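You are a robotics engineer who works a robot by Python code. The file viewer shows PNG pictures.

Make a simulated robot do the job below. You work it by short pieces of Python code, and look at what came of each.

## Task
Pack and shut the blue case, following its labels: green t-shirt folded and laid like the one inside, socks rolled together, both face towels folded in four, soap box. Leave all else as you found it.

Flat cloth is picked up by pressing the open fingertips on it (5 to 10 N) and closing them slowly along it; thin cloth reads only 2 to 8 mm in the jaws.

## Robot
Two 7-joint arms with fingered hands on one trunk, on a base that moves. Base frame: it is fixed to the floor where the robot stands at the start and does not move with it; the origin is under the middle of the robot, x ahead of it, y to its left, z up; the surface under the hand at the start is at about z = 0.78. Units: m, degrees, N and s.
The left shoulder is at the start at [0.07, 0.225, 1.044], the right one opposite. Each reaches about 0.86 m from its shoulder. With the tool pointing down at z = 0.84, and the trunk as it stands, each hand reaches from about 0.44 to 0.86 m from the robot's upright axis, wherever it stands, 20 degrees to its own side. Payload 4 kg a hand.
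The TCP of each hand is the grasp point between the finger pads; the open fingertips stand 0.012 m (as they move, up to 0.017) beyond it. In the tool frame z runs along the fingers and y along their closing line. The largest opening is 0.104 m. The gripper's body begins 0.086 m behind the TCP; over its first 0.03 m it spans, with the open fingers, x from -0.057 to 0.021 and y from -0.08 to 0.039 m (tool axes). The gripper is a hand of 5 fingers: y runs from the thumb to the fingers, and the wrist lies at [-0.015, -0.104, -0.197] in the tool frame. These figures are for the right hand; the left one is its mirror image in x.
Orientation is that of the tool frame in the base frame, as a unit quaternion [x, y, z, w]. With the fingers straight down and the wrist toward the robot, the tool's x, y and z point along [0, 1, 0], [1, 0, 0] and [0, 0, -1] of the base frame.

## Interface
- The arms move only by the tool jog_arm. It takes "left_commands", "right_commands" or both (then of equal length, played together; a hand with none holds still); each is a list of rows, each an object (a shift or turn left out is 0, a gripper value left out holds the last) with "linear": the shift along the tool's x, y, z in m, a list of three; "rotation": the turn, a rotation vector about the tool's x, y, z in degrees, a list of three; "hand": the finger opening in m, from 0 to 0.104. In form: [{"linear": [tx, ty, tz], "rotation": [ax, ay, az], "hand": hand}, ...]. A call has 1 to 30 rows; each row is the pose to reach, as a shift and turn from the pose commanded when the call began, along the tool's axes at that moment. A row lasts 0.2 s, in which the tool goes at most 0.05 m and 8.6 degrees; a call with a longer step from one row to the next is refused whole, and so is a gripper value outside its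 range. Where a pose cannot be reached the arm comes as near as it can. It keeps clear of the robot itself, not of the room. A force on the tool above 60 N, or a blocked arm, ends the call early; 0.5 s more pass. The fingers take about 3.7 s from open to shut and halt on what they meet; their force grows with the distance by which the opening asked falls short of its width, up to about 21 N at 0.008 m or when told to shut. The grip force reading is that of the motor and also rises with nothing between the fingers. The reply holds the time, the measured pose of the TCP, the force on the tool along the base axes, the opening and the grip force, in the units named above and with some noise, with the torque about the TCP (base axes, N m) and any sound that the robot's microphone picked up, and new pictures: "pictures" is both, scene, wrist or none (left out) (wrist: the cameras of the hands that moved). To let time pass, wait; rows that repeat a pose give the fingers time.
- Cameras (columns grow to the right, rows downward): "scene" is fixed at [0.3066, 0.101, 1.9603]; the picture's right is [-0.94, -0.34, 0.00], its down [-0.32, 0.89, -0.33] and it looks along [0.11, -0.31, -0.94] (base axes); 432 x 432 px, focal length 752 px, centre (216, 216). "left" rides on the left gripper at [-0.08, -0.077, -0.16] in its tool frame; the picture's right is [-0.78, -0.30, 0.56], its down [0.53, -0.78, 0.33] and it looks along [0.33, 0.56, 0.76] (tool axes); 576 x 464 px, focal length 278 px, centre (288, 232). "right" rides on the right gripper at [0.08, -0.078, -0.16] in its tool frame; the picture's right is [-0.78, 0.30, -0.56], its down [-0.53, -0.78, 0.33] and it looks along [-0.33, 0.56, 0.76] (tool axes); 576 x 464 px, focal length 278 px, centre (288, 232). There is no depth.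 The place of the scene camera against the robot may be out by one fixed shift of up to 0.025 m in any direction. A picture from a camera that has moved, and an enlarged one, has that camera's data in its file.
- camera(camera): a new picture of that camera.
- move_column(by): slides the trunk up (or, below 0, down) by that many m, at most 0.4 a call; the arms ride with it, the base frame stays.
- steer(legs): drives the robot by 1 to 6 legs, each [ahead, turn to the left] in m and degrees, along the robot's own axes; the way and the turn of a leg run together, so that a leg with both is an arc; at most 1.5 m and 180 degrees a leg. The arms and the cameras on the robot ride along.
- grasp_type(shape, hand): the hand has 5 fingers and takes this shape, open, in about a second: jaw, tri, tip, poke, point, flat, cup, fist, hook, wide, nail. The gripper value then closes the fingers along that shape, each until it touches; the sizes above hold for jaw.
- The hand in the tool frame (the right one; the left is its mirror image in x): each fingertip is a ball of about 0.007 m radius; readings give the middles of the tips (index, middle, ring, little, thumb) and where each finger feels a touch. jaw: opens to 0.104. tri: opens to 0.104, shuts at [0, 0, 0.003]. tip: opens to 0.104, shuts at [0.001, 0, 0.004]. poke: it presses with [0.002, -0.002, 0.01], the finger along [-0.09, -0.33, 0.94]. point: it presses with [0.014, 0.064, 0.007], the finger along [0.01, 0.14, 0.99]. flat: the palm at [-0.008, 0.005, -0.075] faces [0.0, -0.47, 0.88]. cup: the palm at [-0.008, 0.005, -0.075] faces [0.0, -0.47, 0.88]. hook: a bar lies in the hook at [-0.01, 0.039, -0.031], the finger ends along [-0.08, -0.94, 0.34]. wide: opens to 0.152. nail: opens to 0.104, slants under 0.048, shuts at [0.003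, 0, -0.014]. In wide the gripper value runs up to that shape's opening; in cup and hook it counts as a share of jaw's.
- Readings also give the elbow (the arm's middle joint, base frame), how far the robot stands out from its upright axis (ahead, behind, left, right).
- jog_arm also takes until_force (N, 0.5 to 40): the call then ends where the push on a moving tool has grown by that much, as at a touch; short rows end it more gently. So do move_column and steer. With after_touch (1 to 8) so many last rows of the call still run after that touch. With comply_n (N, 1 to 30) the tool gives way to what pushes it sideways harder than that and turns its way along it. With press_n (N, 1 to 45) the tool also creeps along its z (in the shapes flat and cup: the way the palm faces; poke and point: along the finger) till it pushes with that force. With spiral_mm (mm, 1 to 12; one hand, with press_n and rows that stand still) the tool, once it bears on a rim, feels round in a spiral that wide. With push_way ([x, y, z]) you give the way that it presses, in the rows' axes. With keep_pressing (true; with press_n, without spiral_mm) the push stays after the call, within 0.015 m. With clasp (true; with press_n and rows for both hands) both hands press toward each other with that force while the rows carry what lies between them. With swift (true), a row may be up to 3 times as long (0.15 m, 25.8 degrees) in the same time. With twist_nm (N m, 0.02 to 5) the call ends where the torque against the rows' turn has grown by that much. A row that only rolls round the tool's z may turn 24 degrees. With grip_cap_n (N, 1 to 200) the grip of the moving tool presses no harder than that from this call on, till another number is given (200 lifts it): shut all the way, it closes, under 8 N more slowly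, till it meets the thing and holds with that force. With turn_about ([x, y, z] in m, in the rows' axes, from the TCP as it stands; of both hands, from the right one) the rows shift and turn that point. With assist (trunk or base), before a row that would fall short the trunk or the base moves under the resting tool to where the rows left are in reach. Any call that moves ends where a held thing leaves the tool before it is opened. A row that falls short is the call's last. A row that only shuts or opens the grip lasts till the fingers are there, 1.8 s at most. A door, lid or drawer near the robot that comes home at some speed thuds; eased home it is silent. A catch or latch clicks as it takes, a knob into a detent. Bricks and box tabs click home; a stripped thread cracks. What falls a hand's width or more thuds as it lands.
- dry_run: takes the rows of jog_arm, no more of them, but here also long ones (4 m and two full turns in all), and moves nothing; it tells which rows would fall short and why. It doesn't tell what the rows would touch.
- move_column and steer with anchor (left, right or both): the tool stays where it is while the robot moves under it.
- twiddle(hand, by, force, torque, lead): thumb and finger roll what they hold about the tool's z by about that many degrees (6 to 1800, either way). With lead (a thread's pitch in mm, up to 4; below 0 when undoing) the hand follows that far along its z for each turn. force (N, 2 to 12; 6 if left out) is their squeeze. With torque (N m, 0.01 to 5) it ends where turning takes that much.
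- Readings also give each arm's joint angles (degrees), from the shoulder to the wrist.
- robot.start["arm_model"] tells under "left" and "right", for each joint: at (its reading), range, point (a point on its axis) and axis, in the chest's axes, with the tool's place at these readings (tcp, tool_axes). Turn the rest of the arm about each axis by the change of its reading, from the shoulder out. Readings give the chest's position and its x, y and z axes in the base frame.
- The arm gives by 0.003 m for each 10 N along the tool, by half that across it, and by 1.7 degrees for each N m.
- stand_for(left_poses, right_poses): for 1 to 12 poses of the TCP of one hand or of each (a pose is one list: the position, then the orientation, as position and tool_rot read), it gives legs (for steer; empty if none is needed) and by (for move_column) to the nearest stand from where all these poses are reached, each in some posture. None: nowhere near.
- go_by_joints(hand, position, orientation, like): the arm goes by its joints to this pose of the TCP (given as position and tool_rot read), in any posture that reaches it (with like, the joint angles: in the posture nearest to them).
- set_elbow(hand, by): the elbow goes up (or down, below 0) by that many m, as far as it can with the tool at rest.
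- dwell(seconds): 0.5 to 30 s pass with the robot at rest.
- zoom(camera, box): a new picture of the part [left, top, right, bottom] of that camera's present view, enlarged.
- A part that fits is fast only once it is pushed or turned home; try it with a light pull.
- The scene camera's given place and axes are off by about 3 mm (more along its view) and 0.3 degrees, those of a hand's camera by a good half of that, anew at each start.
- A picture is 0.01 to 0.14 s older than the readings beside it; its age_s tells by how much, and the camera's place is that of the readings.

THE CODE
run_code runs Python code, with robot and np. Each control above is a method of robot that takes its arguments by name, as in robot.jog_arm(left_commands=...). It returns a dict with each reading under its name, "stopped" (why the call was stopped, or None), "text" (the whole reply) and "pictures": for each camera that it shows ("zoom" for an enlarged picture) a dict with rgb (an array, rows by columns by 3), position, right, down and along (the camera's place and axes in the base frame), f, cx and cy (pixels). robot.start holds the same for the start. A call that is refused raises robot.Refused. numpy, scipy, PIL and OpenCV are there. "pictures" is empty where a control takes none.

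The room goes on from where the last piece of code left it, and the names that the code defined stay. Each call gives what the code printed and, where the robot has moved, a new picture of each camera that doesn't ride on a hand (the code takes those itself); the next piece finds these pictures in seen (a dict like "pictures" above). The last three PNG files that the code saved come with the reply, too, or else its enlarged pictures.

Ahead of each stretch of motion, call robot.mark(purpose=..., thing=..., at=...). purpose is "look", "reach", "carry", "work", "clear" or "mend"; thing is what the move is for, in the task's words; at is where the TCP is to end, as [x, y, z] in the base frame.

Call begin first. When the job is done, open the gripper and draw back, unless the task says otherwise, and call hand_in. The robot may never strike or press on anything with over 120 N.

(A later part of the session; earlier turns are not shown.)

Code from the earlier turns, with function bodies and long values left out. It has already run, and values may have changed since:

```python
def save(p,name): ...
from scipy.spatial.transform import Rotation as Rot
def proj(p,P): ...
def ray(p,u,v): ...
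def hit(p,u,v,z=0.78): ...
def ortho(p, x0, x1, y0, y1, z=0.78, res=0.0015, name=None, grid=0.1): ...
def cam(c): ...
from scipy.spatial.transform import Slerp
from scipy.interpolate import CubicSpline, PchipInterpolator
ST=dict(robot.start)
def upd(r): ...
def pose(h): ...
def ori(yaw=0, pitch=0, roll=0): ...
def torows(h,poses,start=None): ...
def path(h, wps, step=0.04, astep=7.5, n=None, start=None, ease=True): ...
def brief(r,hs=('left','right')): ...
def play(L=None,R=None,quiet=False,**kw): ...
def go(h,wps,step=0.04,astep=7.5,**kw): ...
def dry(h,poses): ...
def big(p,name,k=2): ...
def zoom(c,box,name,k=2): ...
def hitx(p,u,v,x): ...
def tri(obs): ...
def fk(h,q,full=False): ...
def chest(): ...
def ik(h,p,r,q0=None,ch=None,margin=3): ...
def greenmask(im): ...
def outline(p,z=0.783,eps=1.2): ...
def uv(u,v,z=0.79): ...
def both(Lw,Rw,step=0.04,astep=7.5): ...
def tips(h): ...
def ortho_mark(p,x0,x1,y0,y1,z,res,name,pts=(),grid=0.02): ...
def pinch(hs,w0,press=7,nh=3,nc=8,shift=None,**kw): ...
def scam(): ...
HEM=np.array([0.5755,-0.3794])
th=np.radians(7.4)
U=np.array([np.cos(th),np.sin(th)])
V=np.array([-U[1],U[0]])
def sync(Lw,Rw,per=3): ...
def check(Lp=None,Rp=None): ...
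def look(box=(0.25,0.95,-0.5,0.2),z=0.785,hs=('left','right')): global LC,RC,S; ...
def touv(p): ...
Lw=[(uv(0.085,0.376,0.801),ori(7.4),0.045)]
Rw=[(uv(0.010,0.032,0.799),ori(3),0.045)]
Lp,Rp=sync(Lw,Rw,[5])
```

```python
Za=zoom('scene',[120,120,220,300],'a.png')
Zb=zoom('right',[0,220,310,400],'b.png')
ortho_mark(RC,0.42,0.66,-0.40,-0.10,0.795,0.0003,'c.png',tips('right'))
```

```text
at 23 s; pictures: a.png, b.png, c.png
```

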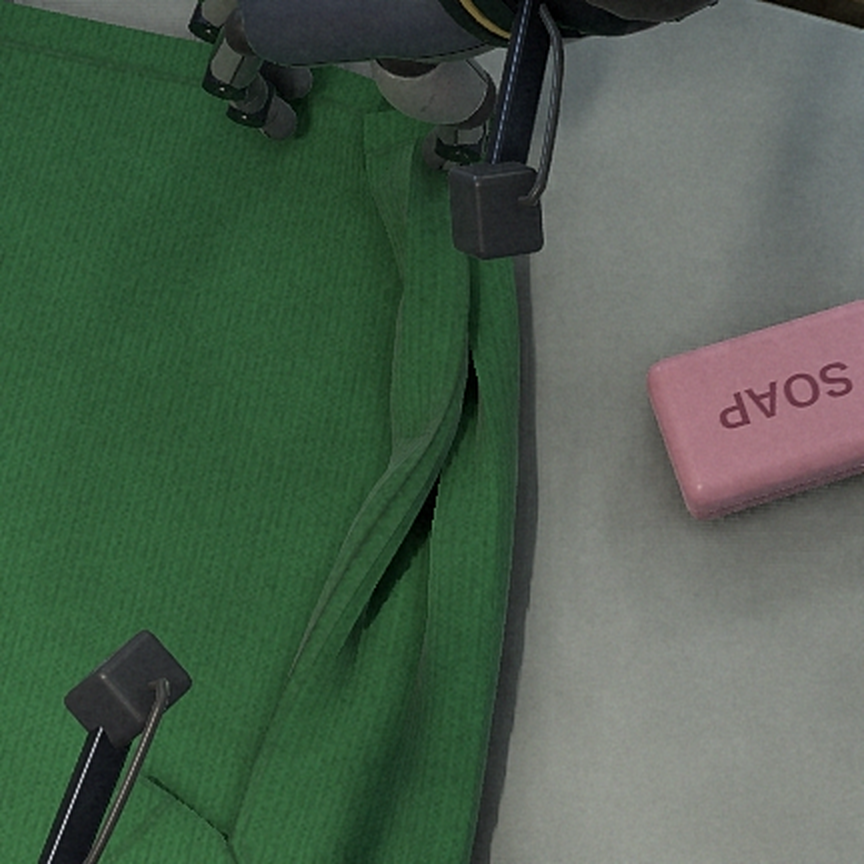

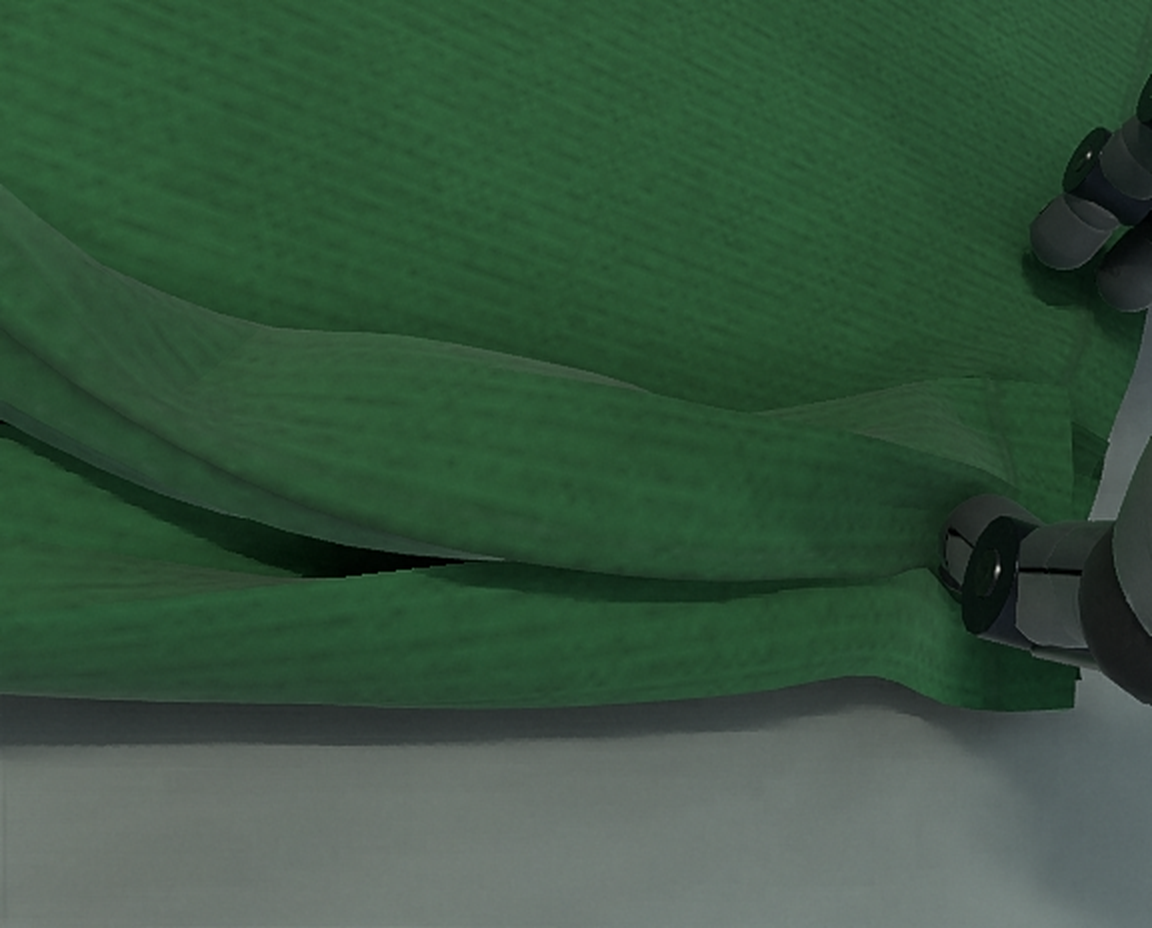

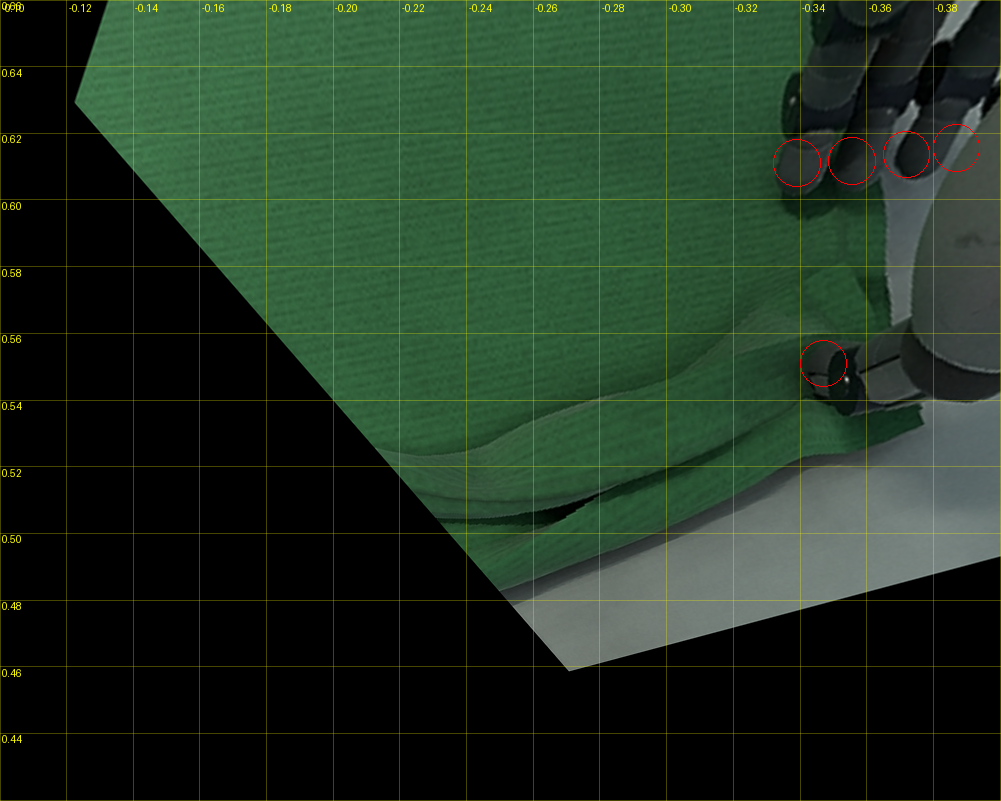

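```python
robot.mark(purpose='mend',thing='green t-shirt, hem corner',at=uv(-0.05,0.028,0.83).tolist())
Rw=[(uv(-0.048,0.024,0.799),ori(3)),(uv(-0.050,0.03,0.825),ori(3))]
_,Rp=sync(None,Rw,[5,2])
r=play(None,Rp); look(hs=('right',))
Za=zoom('scene',[120,120,220,300],'a.png')
```

```text
t 25.3 stopped: None
  right [ 0.5216 -0.3565  0.8241] y [ 1.    0.05 -0.  ] z [-0. -0. -1.] F [1.0, 0.5, -1.4] w 0.0457 gf 0.0 J [-33.3, 122.2, 12.0, 114.4, 70.0, -29.4, 57.3] elb [0.185, -0.502, 1.184]
   right joints allow a turn about the tool's z of: [140.0, -10.0]
at 25 s; pictures: scene, b.png, c.png, a.png
```

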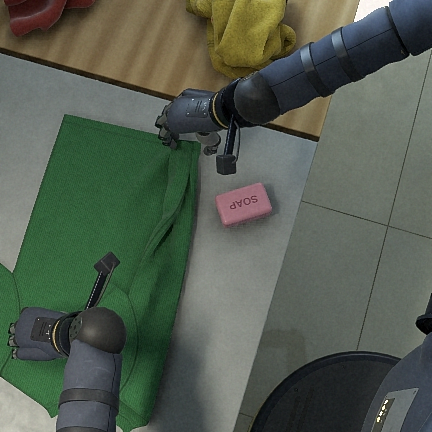

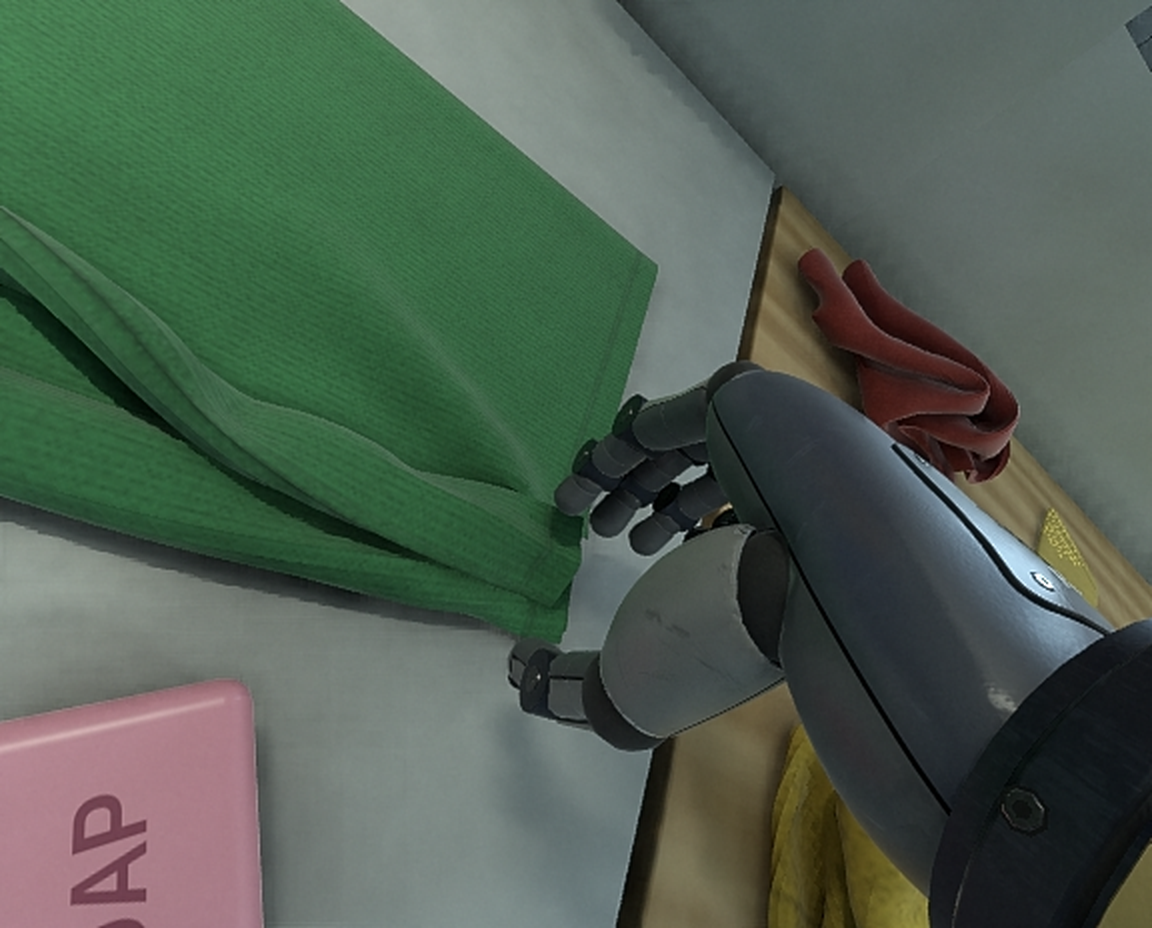

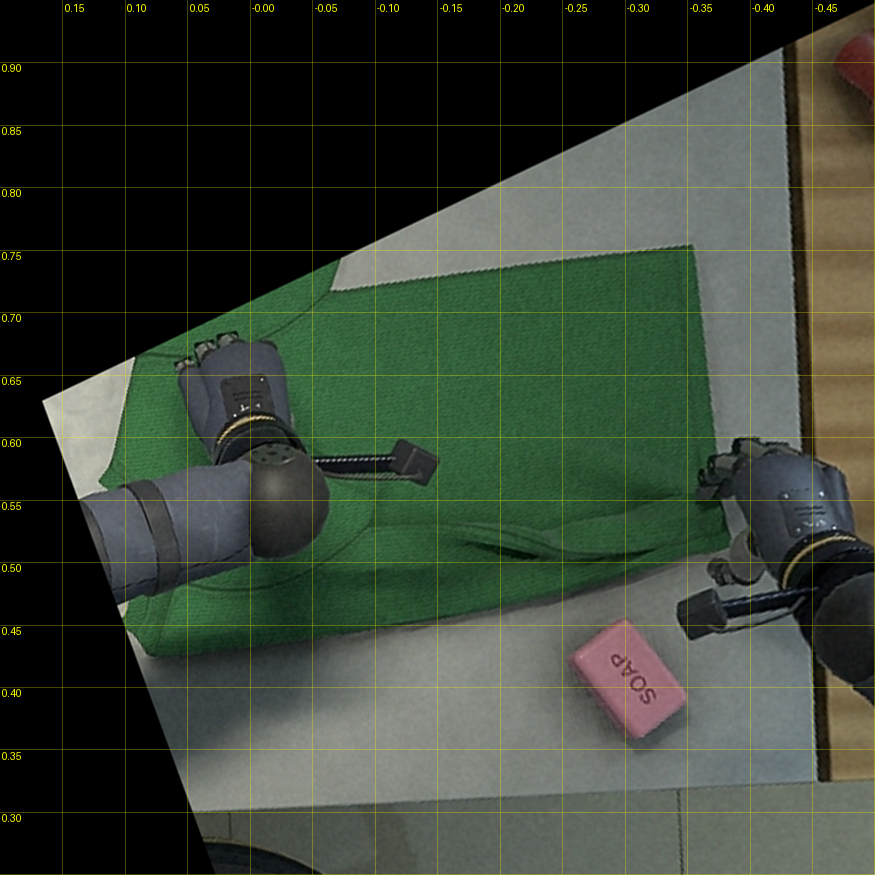

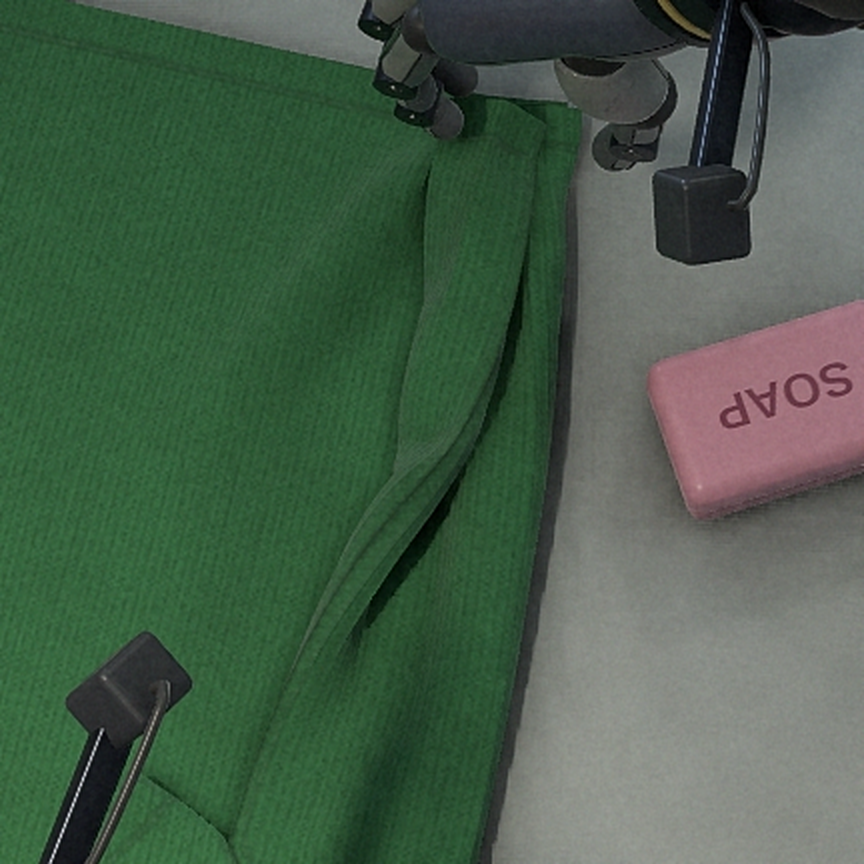

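```python
def thumbpose(x,y,zc,yaw=3,w=0.07):
    R=ori(yaw); return (np.array([x,y,zc])-R.apply([0,-(w/2+0.007),0.0035]),R,w)
Rw=[thumbpose(0.495,-0.185,0.835),thumbpose(0.497,-0.18,0.801),thumbpose(0.530,-0.215,0.800),thumbpose(0.551,-0.27,0.800),thumbpose(0.568,-0.33,0.800),thumbpose(0.582,-0.385,0.802)]
Lw=[(uv(0.11,0.376,0.835),ori(5),0.03),(uv(0.25,0.376,0.835),ori(0),0.026)]
Lp=path('left',Lw)
print('left',check(Lp,None))
print('right',check(None,path('right',Rw)))
print('right far',check(None,path('right',[(uv(0.155,0.025,0.795),ori(3))])))
print('left far',check(path('left',[(uv(0.25,0.376,0.795),ori(0))]),None))
```

```text
left True
right True
right hand would fall short: row 7 (row 7: joint 1, 2 at its end (1 is at the shoulder); short by 0.015 m and 0.0 degrees; another posture of the arm reaches the last pose; with assist the robot looks for a place from which the rows are in reach)
right fingertips at the last pose, as now bent (base frame): [[0.756, -0.328, 0.792], [0.756, -0.345, 0.793], [0.757, -0.361, 0.796], [0.76, -0.375, 0.808], [0.696, -0.337, 0.793]]
right far False
left far True
at 25 s; pictures: scene
```

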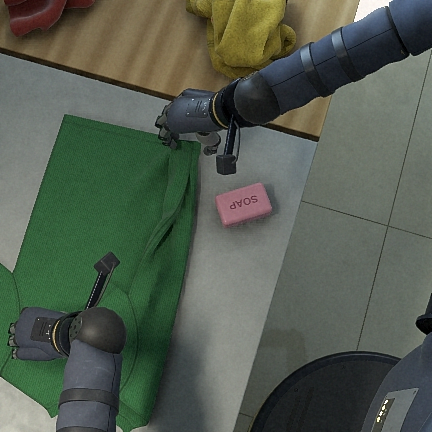

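```python
robot.mark(purpose='mend',thing='green t-shirt, curled side edge',at=Rw[-1][0].tolist())
Lp,_=sync(Lw,None,[2,5])
_,Rp=sync(None,Rw,[6,2,3,3,3,3])
r=play(Lp,Rp); look(hs=('right',))
Za=zoom('scene',[120,120,220,300],'a.png')
```

```text
t 29.9 stopped: None
  left [0.7752 0.0252 0.8345] y [ 1. -0.  0.] z [ 0.  0. -1.] F [-0.7, -0.1, -0.7] w 0.0268 gf 0.1 J [91.0, -2.7, -98.5, 30.0, 75.2, -56.3, 39.8] elb [0.399, 0.19, 1.047]
  right [ 0.6238 -0.3834  0.8063] y [1.   0.05 0.  ] z [ 0.  0. -1.] F [1.0, -0.1, 0.7] w 0.0685 gf 0.1 J [-55.5, 128.7, 28.8, 88.8, 91.9, -25.7, 34.0] elb [0.256, -0.476, 1.151]
   left joints allow a turn about the tool's z of: [30.0, -20.0] | right joints allow a turn about the tool's z of: [0.0, 0.0]
at 30 s; pictures: scene, b.png, c.png, a.png
```

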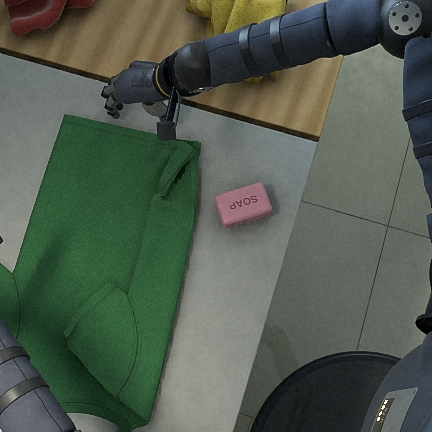

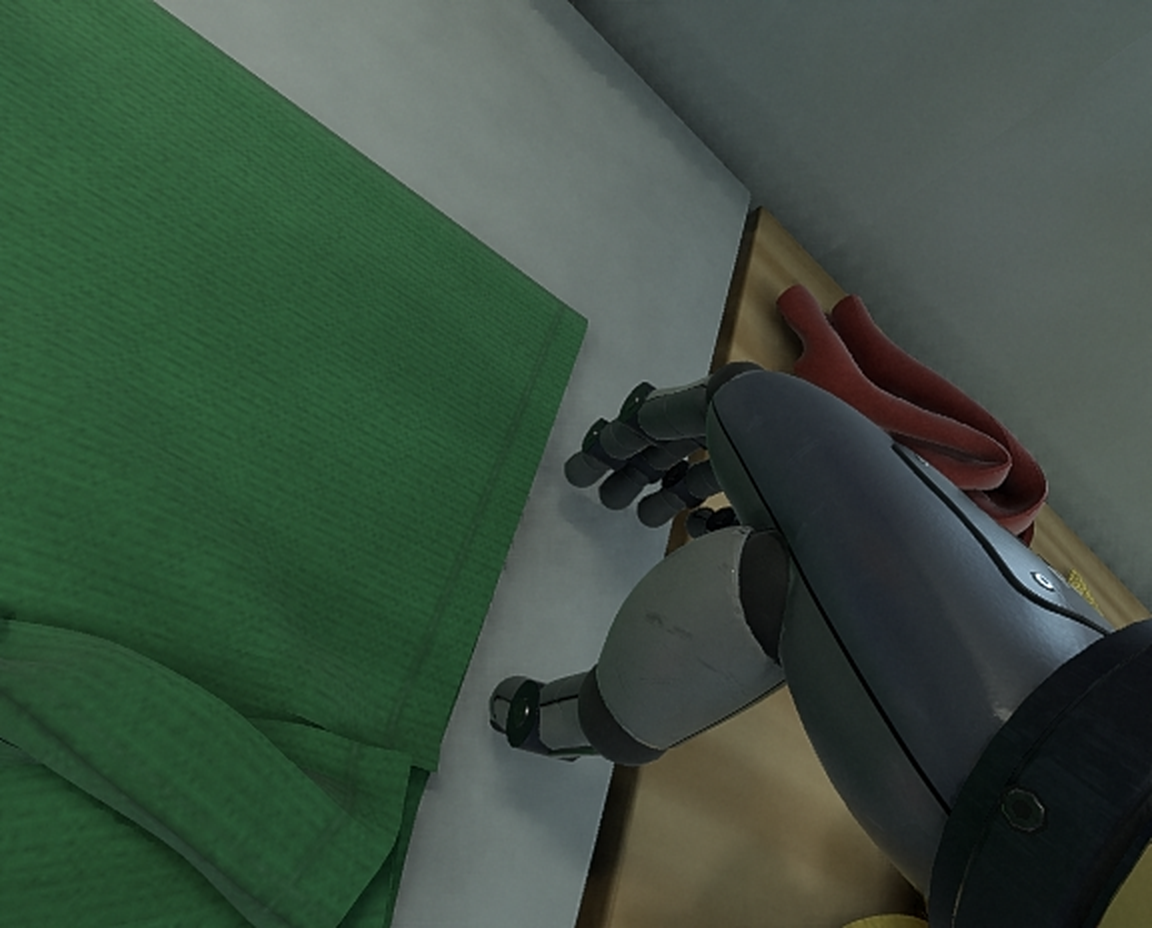

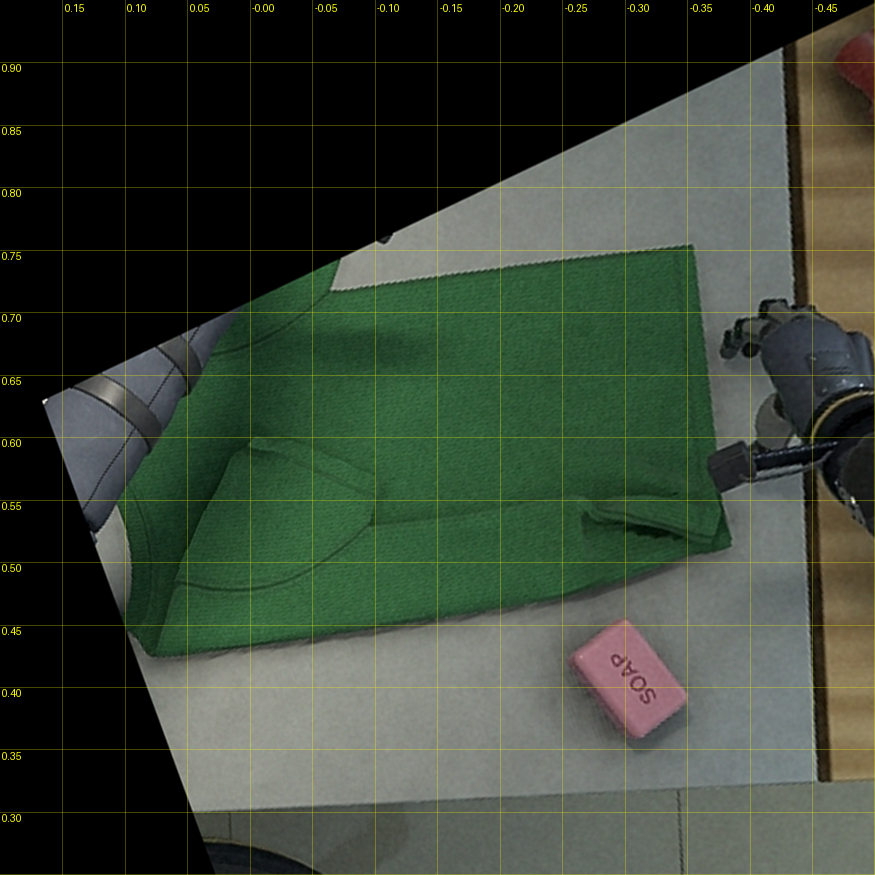

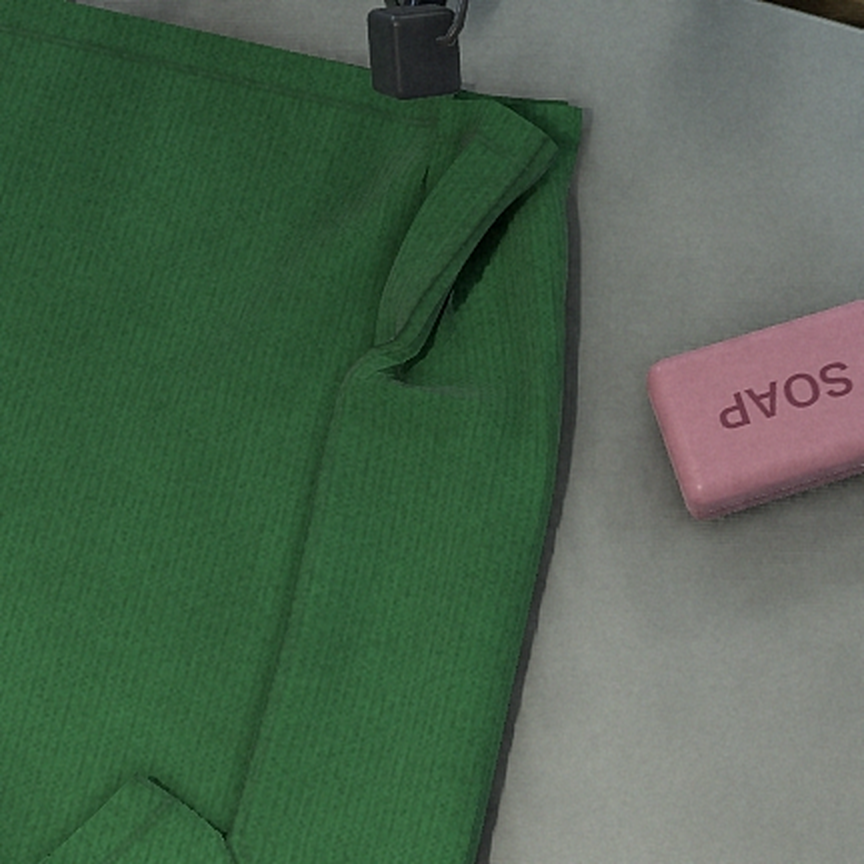

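```python
Rw=[thumbpose(0.55,-0.36,0.835),thumbpose(0.508,-0.312,0.828),thumbpose(0.507,-0.308,0.801),thumbpose(0.535,-0.335,0.800),thumbpose(0.562,-0.348,0.800),thumbpose(0.585,-0.350,0.801),thumbpose(0.595,-0.345,0.835)]
_,Rp=sync(None,Rw,[2,3,2,3,2,2,2])
if check(None,Rp):
    robot.mark(purpose='mend',thing='green t-shirt, curled hem corner',at=Rw[-1][0].tolist())
    r=play(None,Rp); look(hs=('right',))
    Za=zoom('scene',[120,120,220,300],'a.png')
q,e1,e2,el=ik('right',uv(0.155,0.025,0.88),ori(3),q0=[95,20,-100,60,60,-70,60]); print(q.round(),e1,e2,el)
q0=np.array(ST['right_joint angles']); c,C=chest()
for t in np.linspace(0,1,9): print(np.round(C@fk('right',q0+(q-q0)*t)[0]+c,3))
```

```text
t 33.5 stopped: None
  right [ 0.6369 -0.3419  0.8386] y [1.   0.05 0.  ] z [ 0. -0. -1.] F [-0.5, 1.1, 2.1] w 0.0685 gf 0.2 J [-52.7, 134.5, 29.5, 89.6, 93.5, -28.3, 38.7] elb [0.27, -0.453, 1.175]
   right joints allow a turn about the tool's z of: [70.0, -60.0]
[ 93.  43. -89.  62.  79. -58.  19.] 0.0011147351250148933 0.0010917987613398654 [ 0.32335599 -0.43651673  1.0571675 ]
[ 0.637 -0.342  0.839]
[ 0.608 -0.514  0.904]
[ 0.545 -0.63   0.909]
[ 0.498 -0.678  0.86 ]
[ 0.498 -0.659  0.792]
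[ 0.543 -0.59   0.746]
[ 0.611 -0.497  0.745]
[ 0.676 -0.405  0.792]
[ 0.726 -0.335  0.88 ]
at 34 s; pictures: scene, b.png, c.png, a.png
```

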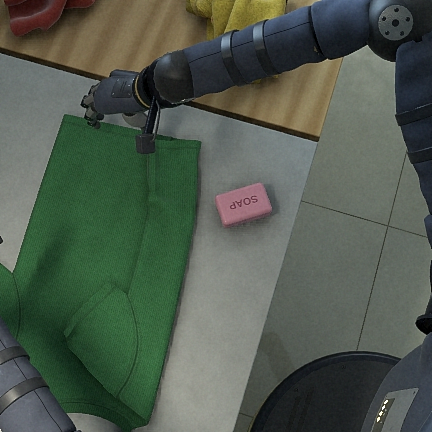

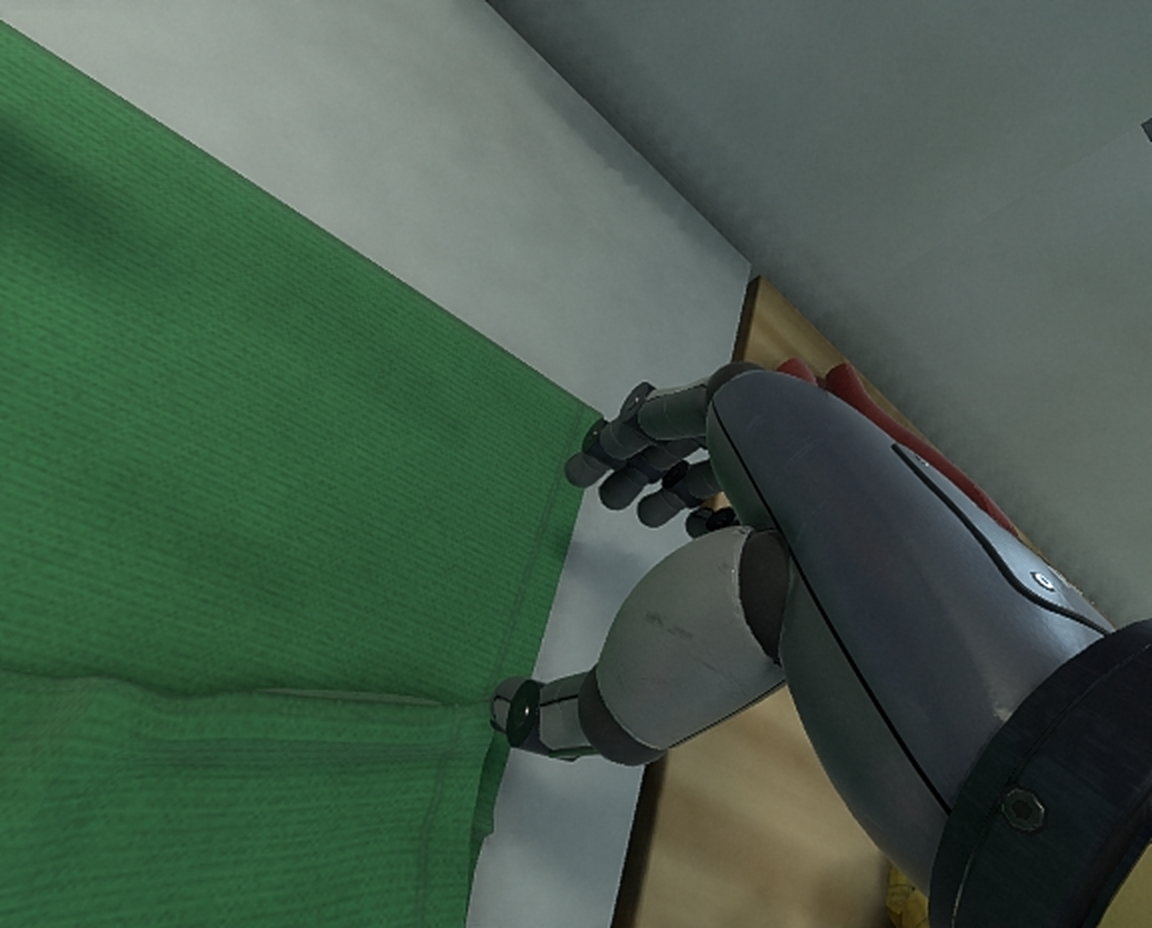

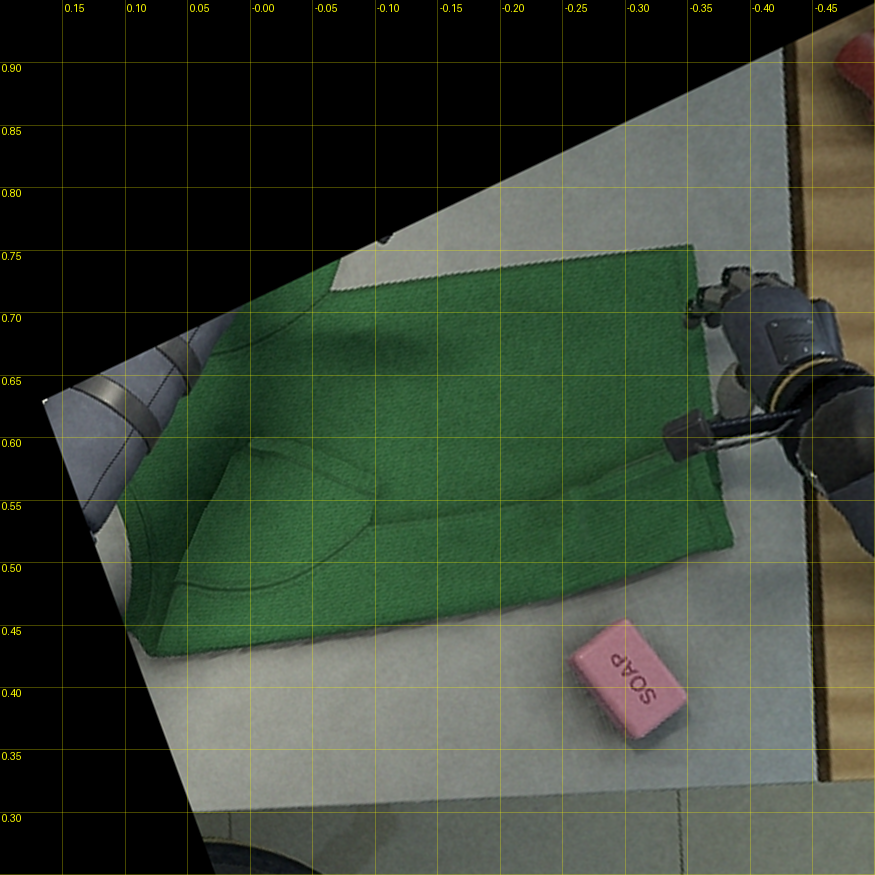

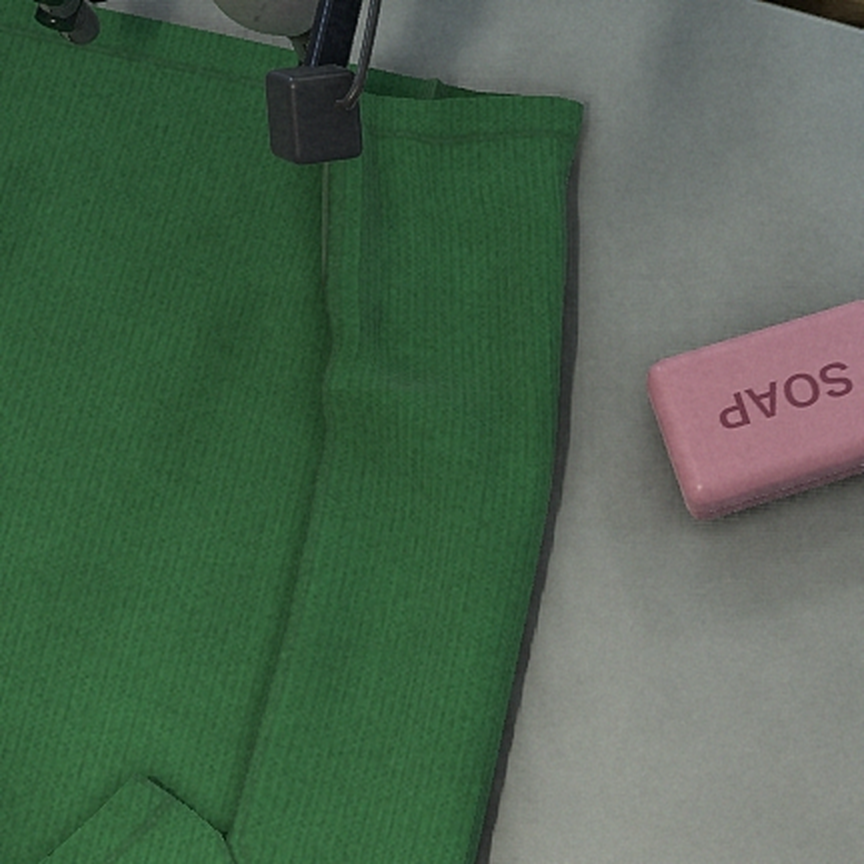

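```python
robot.mark(purpose='reach',thing='green t-shirt, far hem corner and sleeve',at=uv(0.154,0.025,0.82).tolist())
r=upd(robot.steer(legs=[[0.08,0]],anchor='left')); brief(r)
print(ST['robot x, y, heading'],ST['chest position'],ST['stands out'])
p=r['pictures']['scene']; print({k:v for k,v in p.items() if k!='rgb'})
```

```text
t 35.6 stopped: None
  left [0.7755 0.0254 0.8343] y [ 1. -0.  0.] z [ 0.  0. -1.] F [-0.4, -1.1, 0.2] w 0.0268 gf 0.0 J [96.4, 12.5, -103.3, 68.1, 66.9, -61.9, 64.8] elb [0.474, 0.278, 1.075]
  right [ 0.7163 -0.3424  0.8382] y [1.   0.05 0.  ] z [ 0. -0. -1.] F [0.1, 0.7, 3.1] w 0.0685 gf 0.0 J [-52.5, 134.4, 29.5, 89.7, 93.7, -28.5, 38.6] elb [0.349, -0.454, 1.174]
[0.0793, 0.0034, 0.1] [0.08, 0.0, 1.043] [0.75, 0.27, 0.35, 0.53]
{'position': array([0.3066, 0.101 , 1.9603]), 'right': array([-0.939, -0.344,  0.   ]), 'down': array([-0.3247,  0.8863, -0.3303]), 'along': array([ 0.1136, -0.3101, -0.9439]), 'f': 752.2, 'cx': 216.0, 'cy': 216.0, 'age_s': 0.075}
at 36 s; pictures: scene
```

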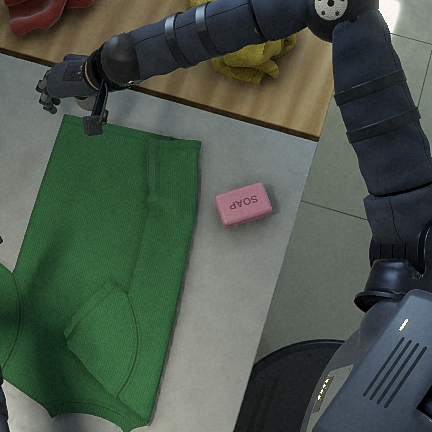

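```python
LC=cam('left');RC=cam('right')
def plan_tips(h,p,R,w):
    s=1 if h=='right' else -1; a=w/2+0.007
    return p+R.apply(np.array([[s*0.0055,a,0.004],[-s*0.011,a,0.004],[-s*0.027,a,0],[0,-a,0.0035]]))
A=uv(0.154,0.026,0.795); B=uv(0.246,0.366,0.795)
ortho_mark(LC,0.66,0.86,-0.12,0.12,0.782,0.0004,'a.png',plan_tips('left',B,ori(5),0.03))
ortho_mark(RC,0.62,0.82,-0.44,-0.2,0.782,0.0004,'b.png',plan_tips('right',A,ori(7),0.03))
```

```text
at 36 s; pictures: a.png, b.png
```

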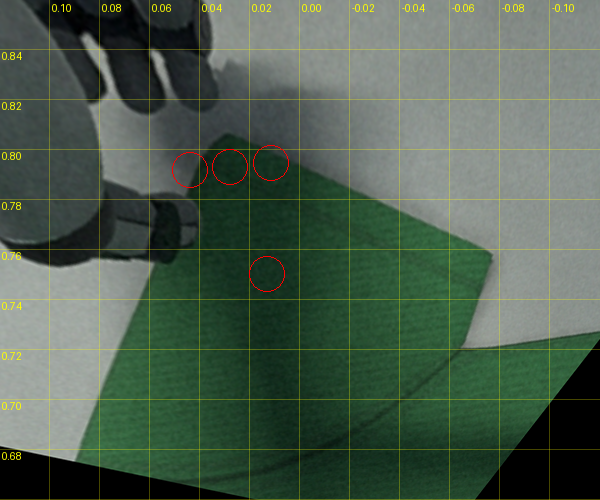

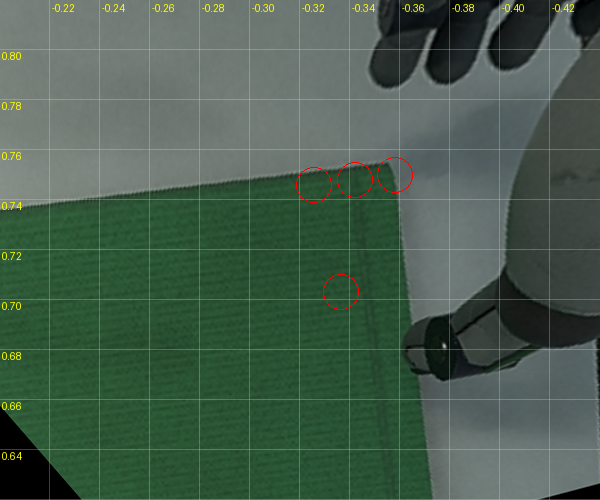

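```python
A=uv(0.153,0.026,0.795); B=uv(0.244,0.370,0.795)
Lp,Rp=sync([(B+[0,0,0.02],ori(5),0.03),(B,ori(5),0.03)],[(A+[0,0,0.02],ori(7),0.03),(A,ori(7),0.03)],[6,2])
if check(Lp,Rp):
    robot.mark(purpose='reach',thing='green t-shirt, far hem corner and sleeve',at=B.tolist())
    r=play(Lp,Rp)
    r=pinch(['left','right'],0.03,nh=2,nc=6)
    S=scam();ortho(S,0.25,0.95,-0.5,0.2,z=0.785,res=0.0008,name='c.png',grid=0.05)
    zoom('left',[220,180,440,380],'a.png'); zoom('right',[140,180,360,380],'b.png')
```

```text
t 37.7 stopped: None
  left [0.7691 0.0184 0.7952] y [ 1.    0.09 -0.  ] z [-0. -0. -1.] F [0.2, -2.4, -0.6] w 0.0297 gf 0.0 J [92.9, 10.3, -104.8, 67.5, 62.2, -63.1, 73.5] elb [0.477, 0.265, 1.055]
  right [ 0.7235 -0.3342  0.7948] y [ 0.99  0.12 -0.  ] z [ 0. -0. -1.] F [-2.3, 1.1, 1.1] w 0.0285 gf 0.0 J [-59.7, 135.9, 30.7, 86.5, 93.4, -23.3, 35.5] elb [0.369, -0.447, 1.151]
   left joints allow a turn about the tool's z of: [90.0, -60.0] | right joints allow a turn about the tool's z of: [0.0, 0.0]
t 41.0 stopped: None
  left [0.7697 0.0182 0.791 ] y [1.   0.09 0.01] z [ 0.01 -0.01 -1.  ] F [0.1, -2.7, 6.6] w 0.007 gf 20.9 J [92.2, 10.3, -104.9, 67.4, 61.0, -62.4, 74.2] elb [0.477, 0.265, 1.051]
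  right [ 0.723  -0.3323  0.7919] y [0.99 0.12 0.01] z [ 0.01  0.   -1.  ] F [-0.3, 2.7, 6.8] w 0.0058 gf 21.0 J [-60.2, 136.2, 30.5, 86.4, 92.5, -22.5, 36.7] elb [0.371, -0.446, 1.15]
   left joints allow a turn about the tool's z of: [90.0, -60.0] | right joints allow a turn about the tool's z of: [0.0, 0.0]
at 41 s; pictures: scene, c.png, a.png, b.png
```

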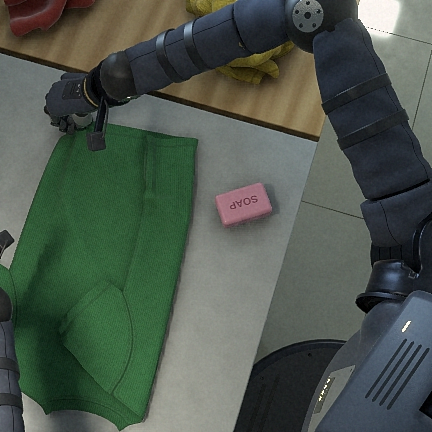

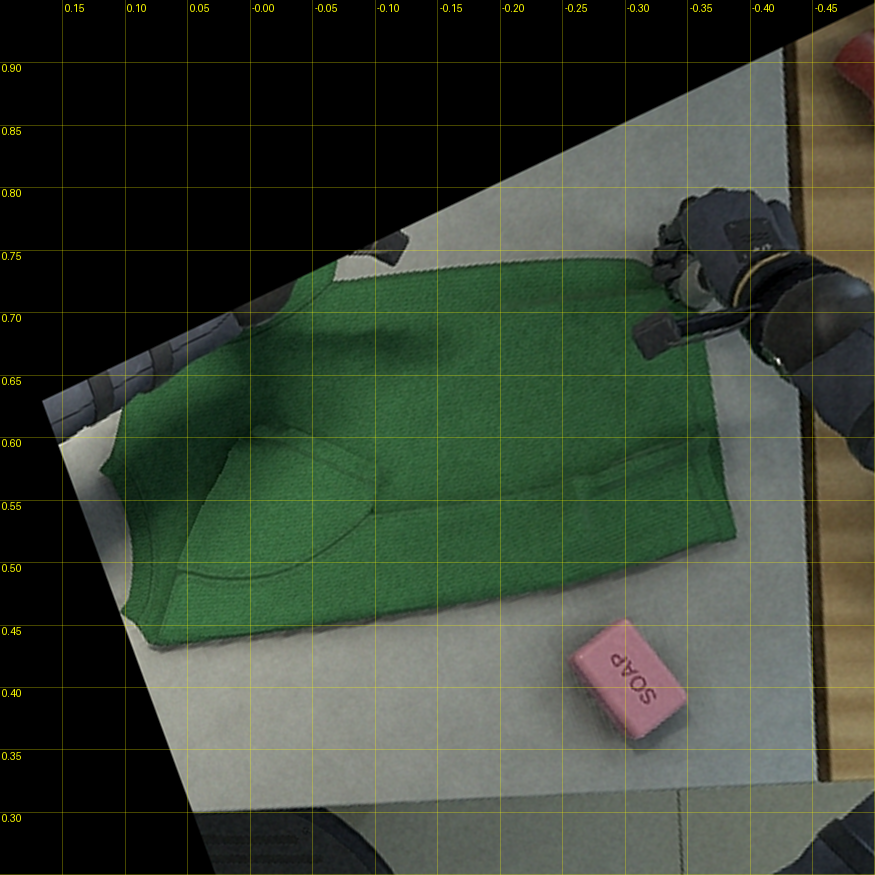

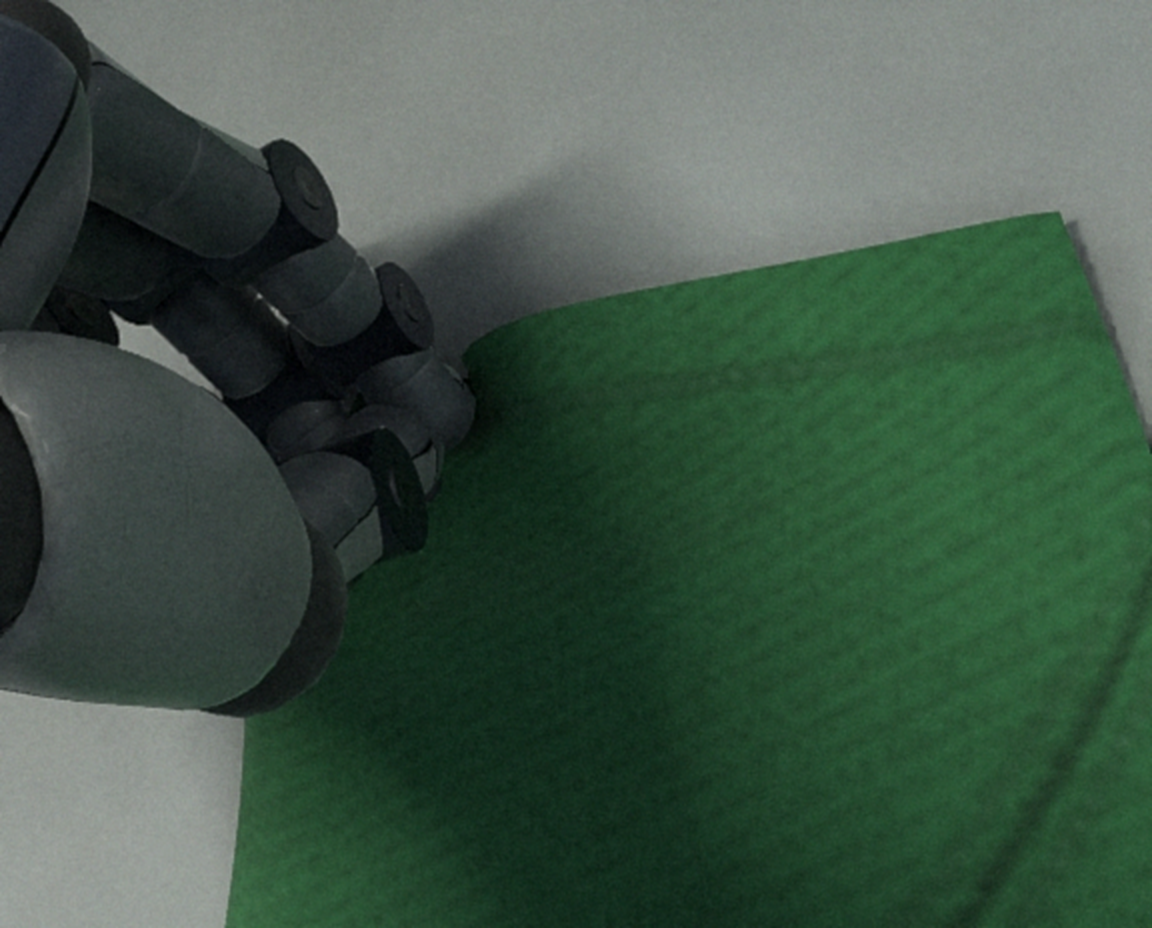

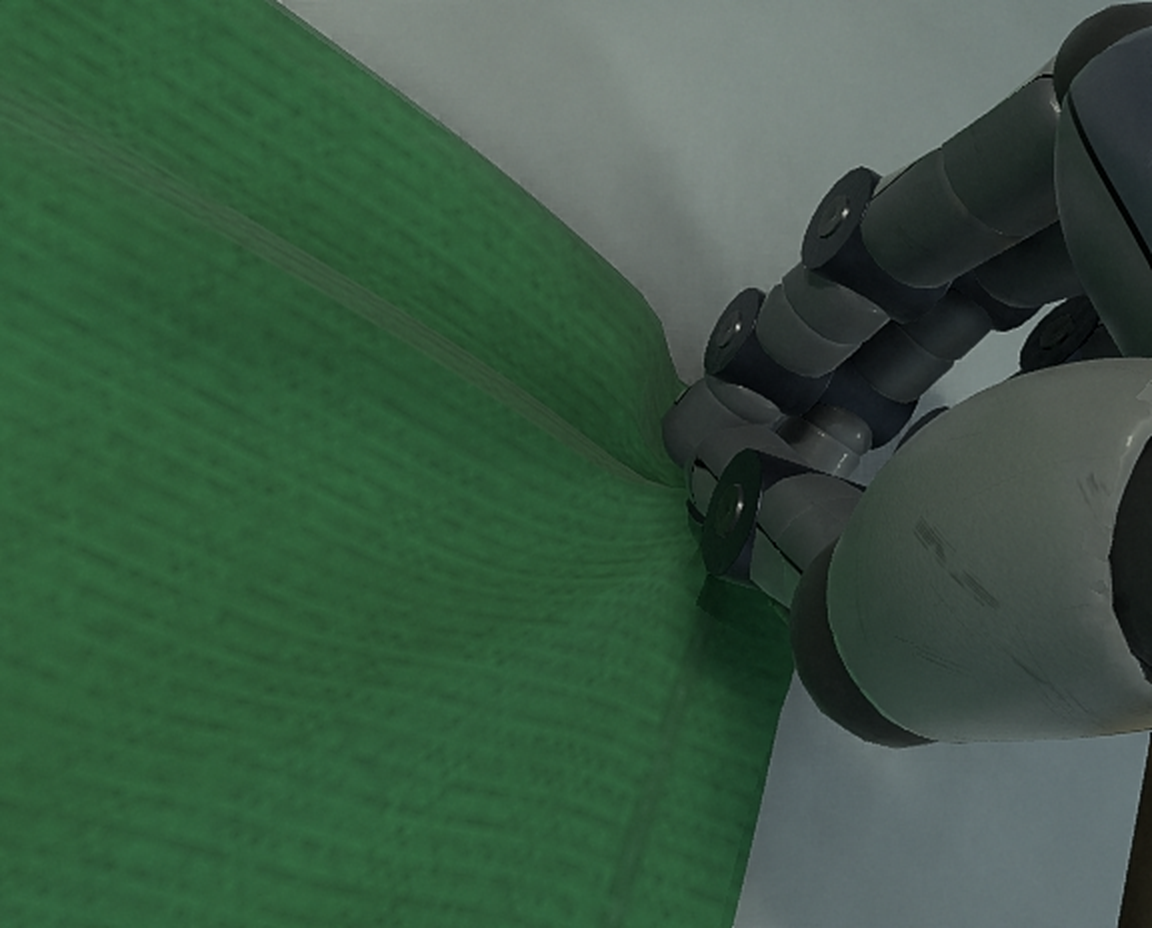

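```python
robot.mark(purpose='work',thing='green t-shirt, fold the far side',at=uv(0.238,0.37,0.817).tolist())
Lp,Rp=sync([(uv(0.240,0.370,0.815),ori(5))],[(uv(0.149,0.026,0.813),ori(7))],[3])
r=play(Lp,Rp)
S=scam();ortho(S,0.25,0.95,-0.5,0.2,z=0.785,res=0.0008,name='c.png',grid=0.05)
zoom('left',[220,180,440,380],'a.png'); zoom('right',[140,180,360,380],'b.png')
```

```text
t 42.5 stopped: stopped in row 3 (right hand): the held thing left the tool; the commanded pose is now the measured one
  left [0.7653 0.0189 0.8091] y [ 1.    0.09 -0.01] z [-0.01  0.   -1.  ] F [-1.0, -1.6, -1.1] w 0.0018 gf 0.1 J [93.9, 10.9, -103.6, 68.8, 62.8, -65.1, 72.9] elb [0.477, 0.268, 1.061]
  right [ 0.7203 -0.3359  0.809 ] y [ 0.99  0.13 -0.  ] z [-0. -0. -1.] F [-0.3, 1.7, -0.4] w 0.0011 gf 21.0 J [-57.9, 134.8, 31.5, 87.2, 95.4, -25.4, 32.5] elb [0.361, -0.452, 1.156]
   left joints allow a turn about the tool's z of: [90.0, -60.0] | right joints allow a turn about the tool's z of: [0.0, 0.0] | stopped in row 3 (right hand): the held thing left the tool; the commanded pose is now the measured one
at 43 s; pictures: scene, c.png, a.png, b.png
```

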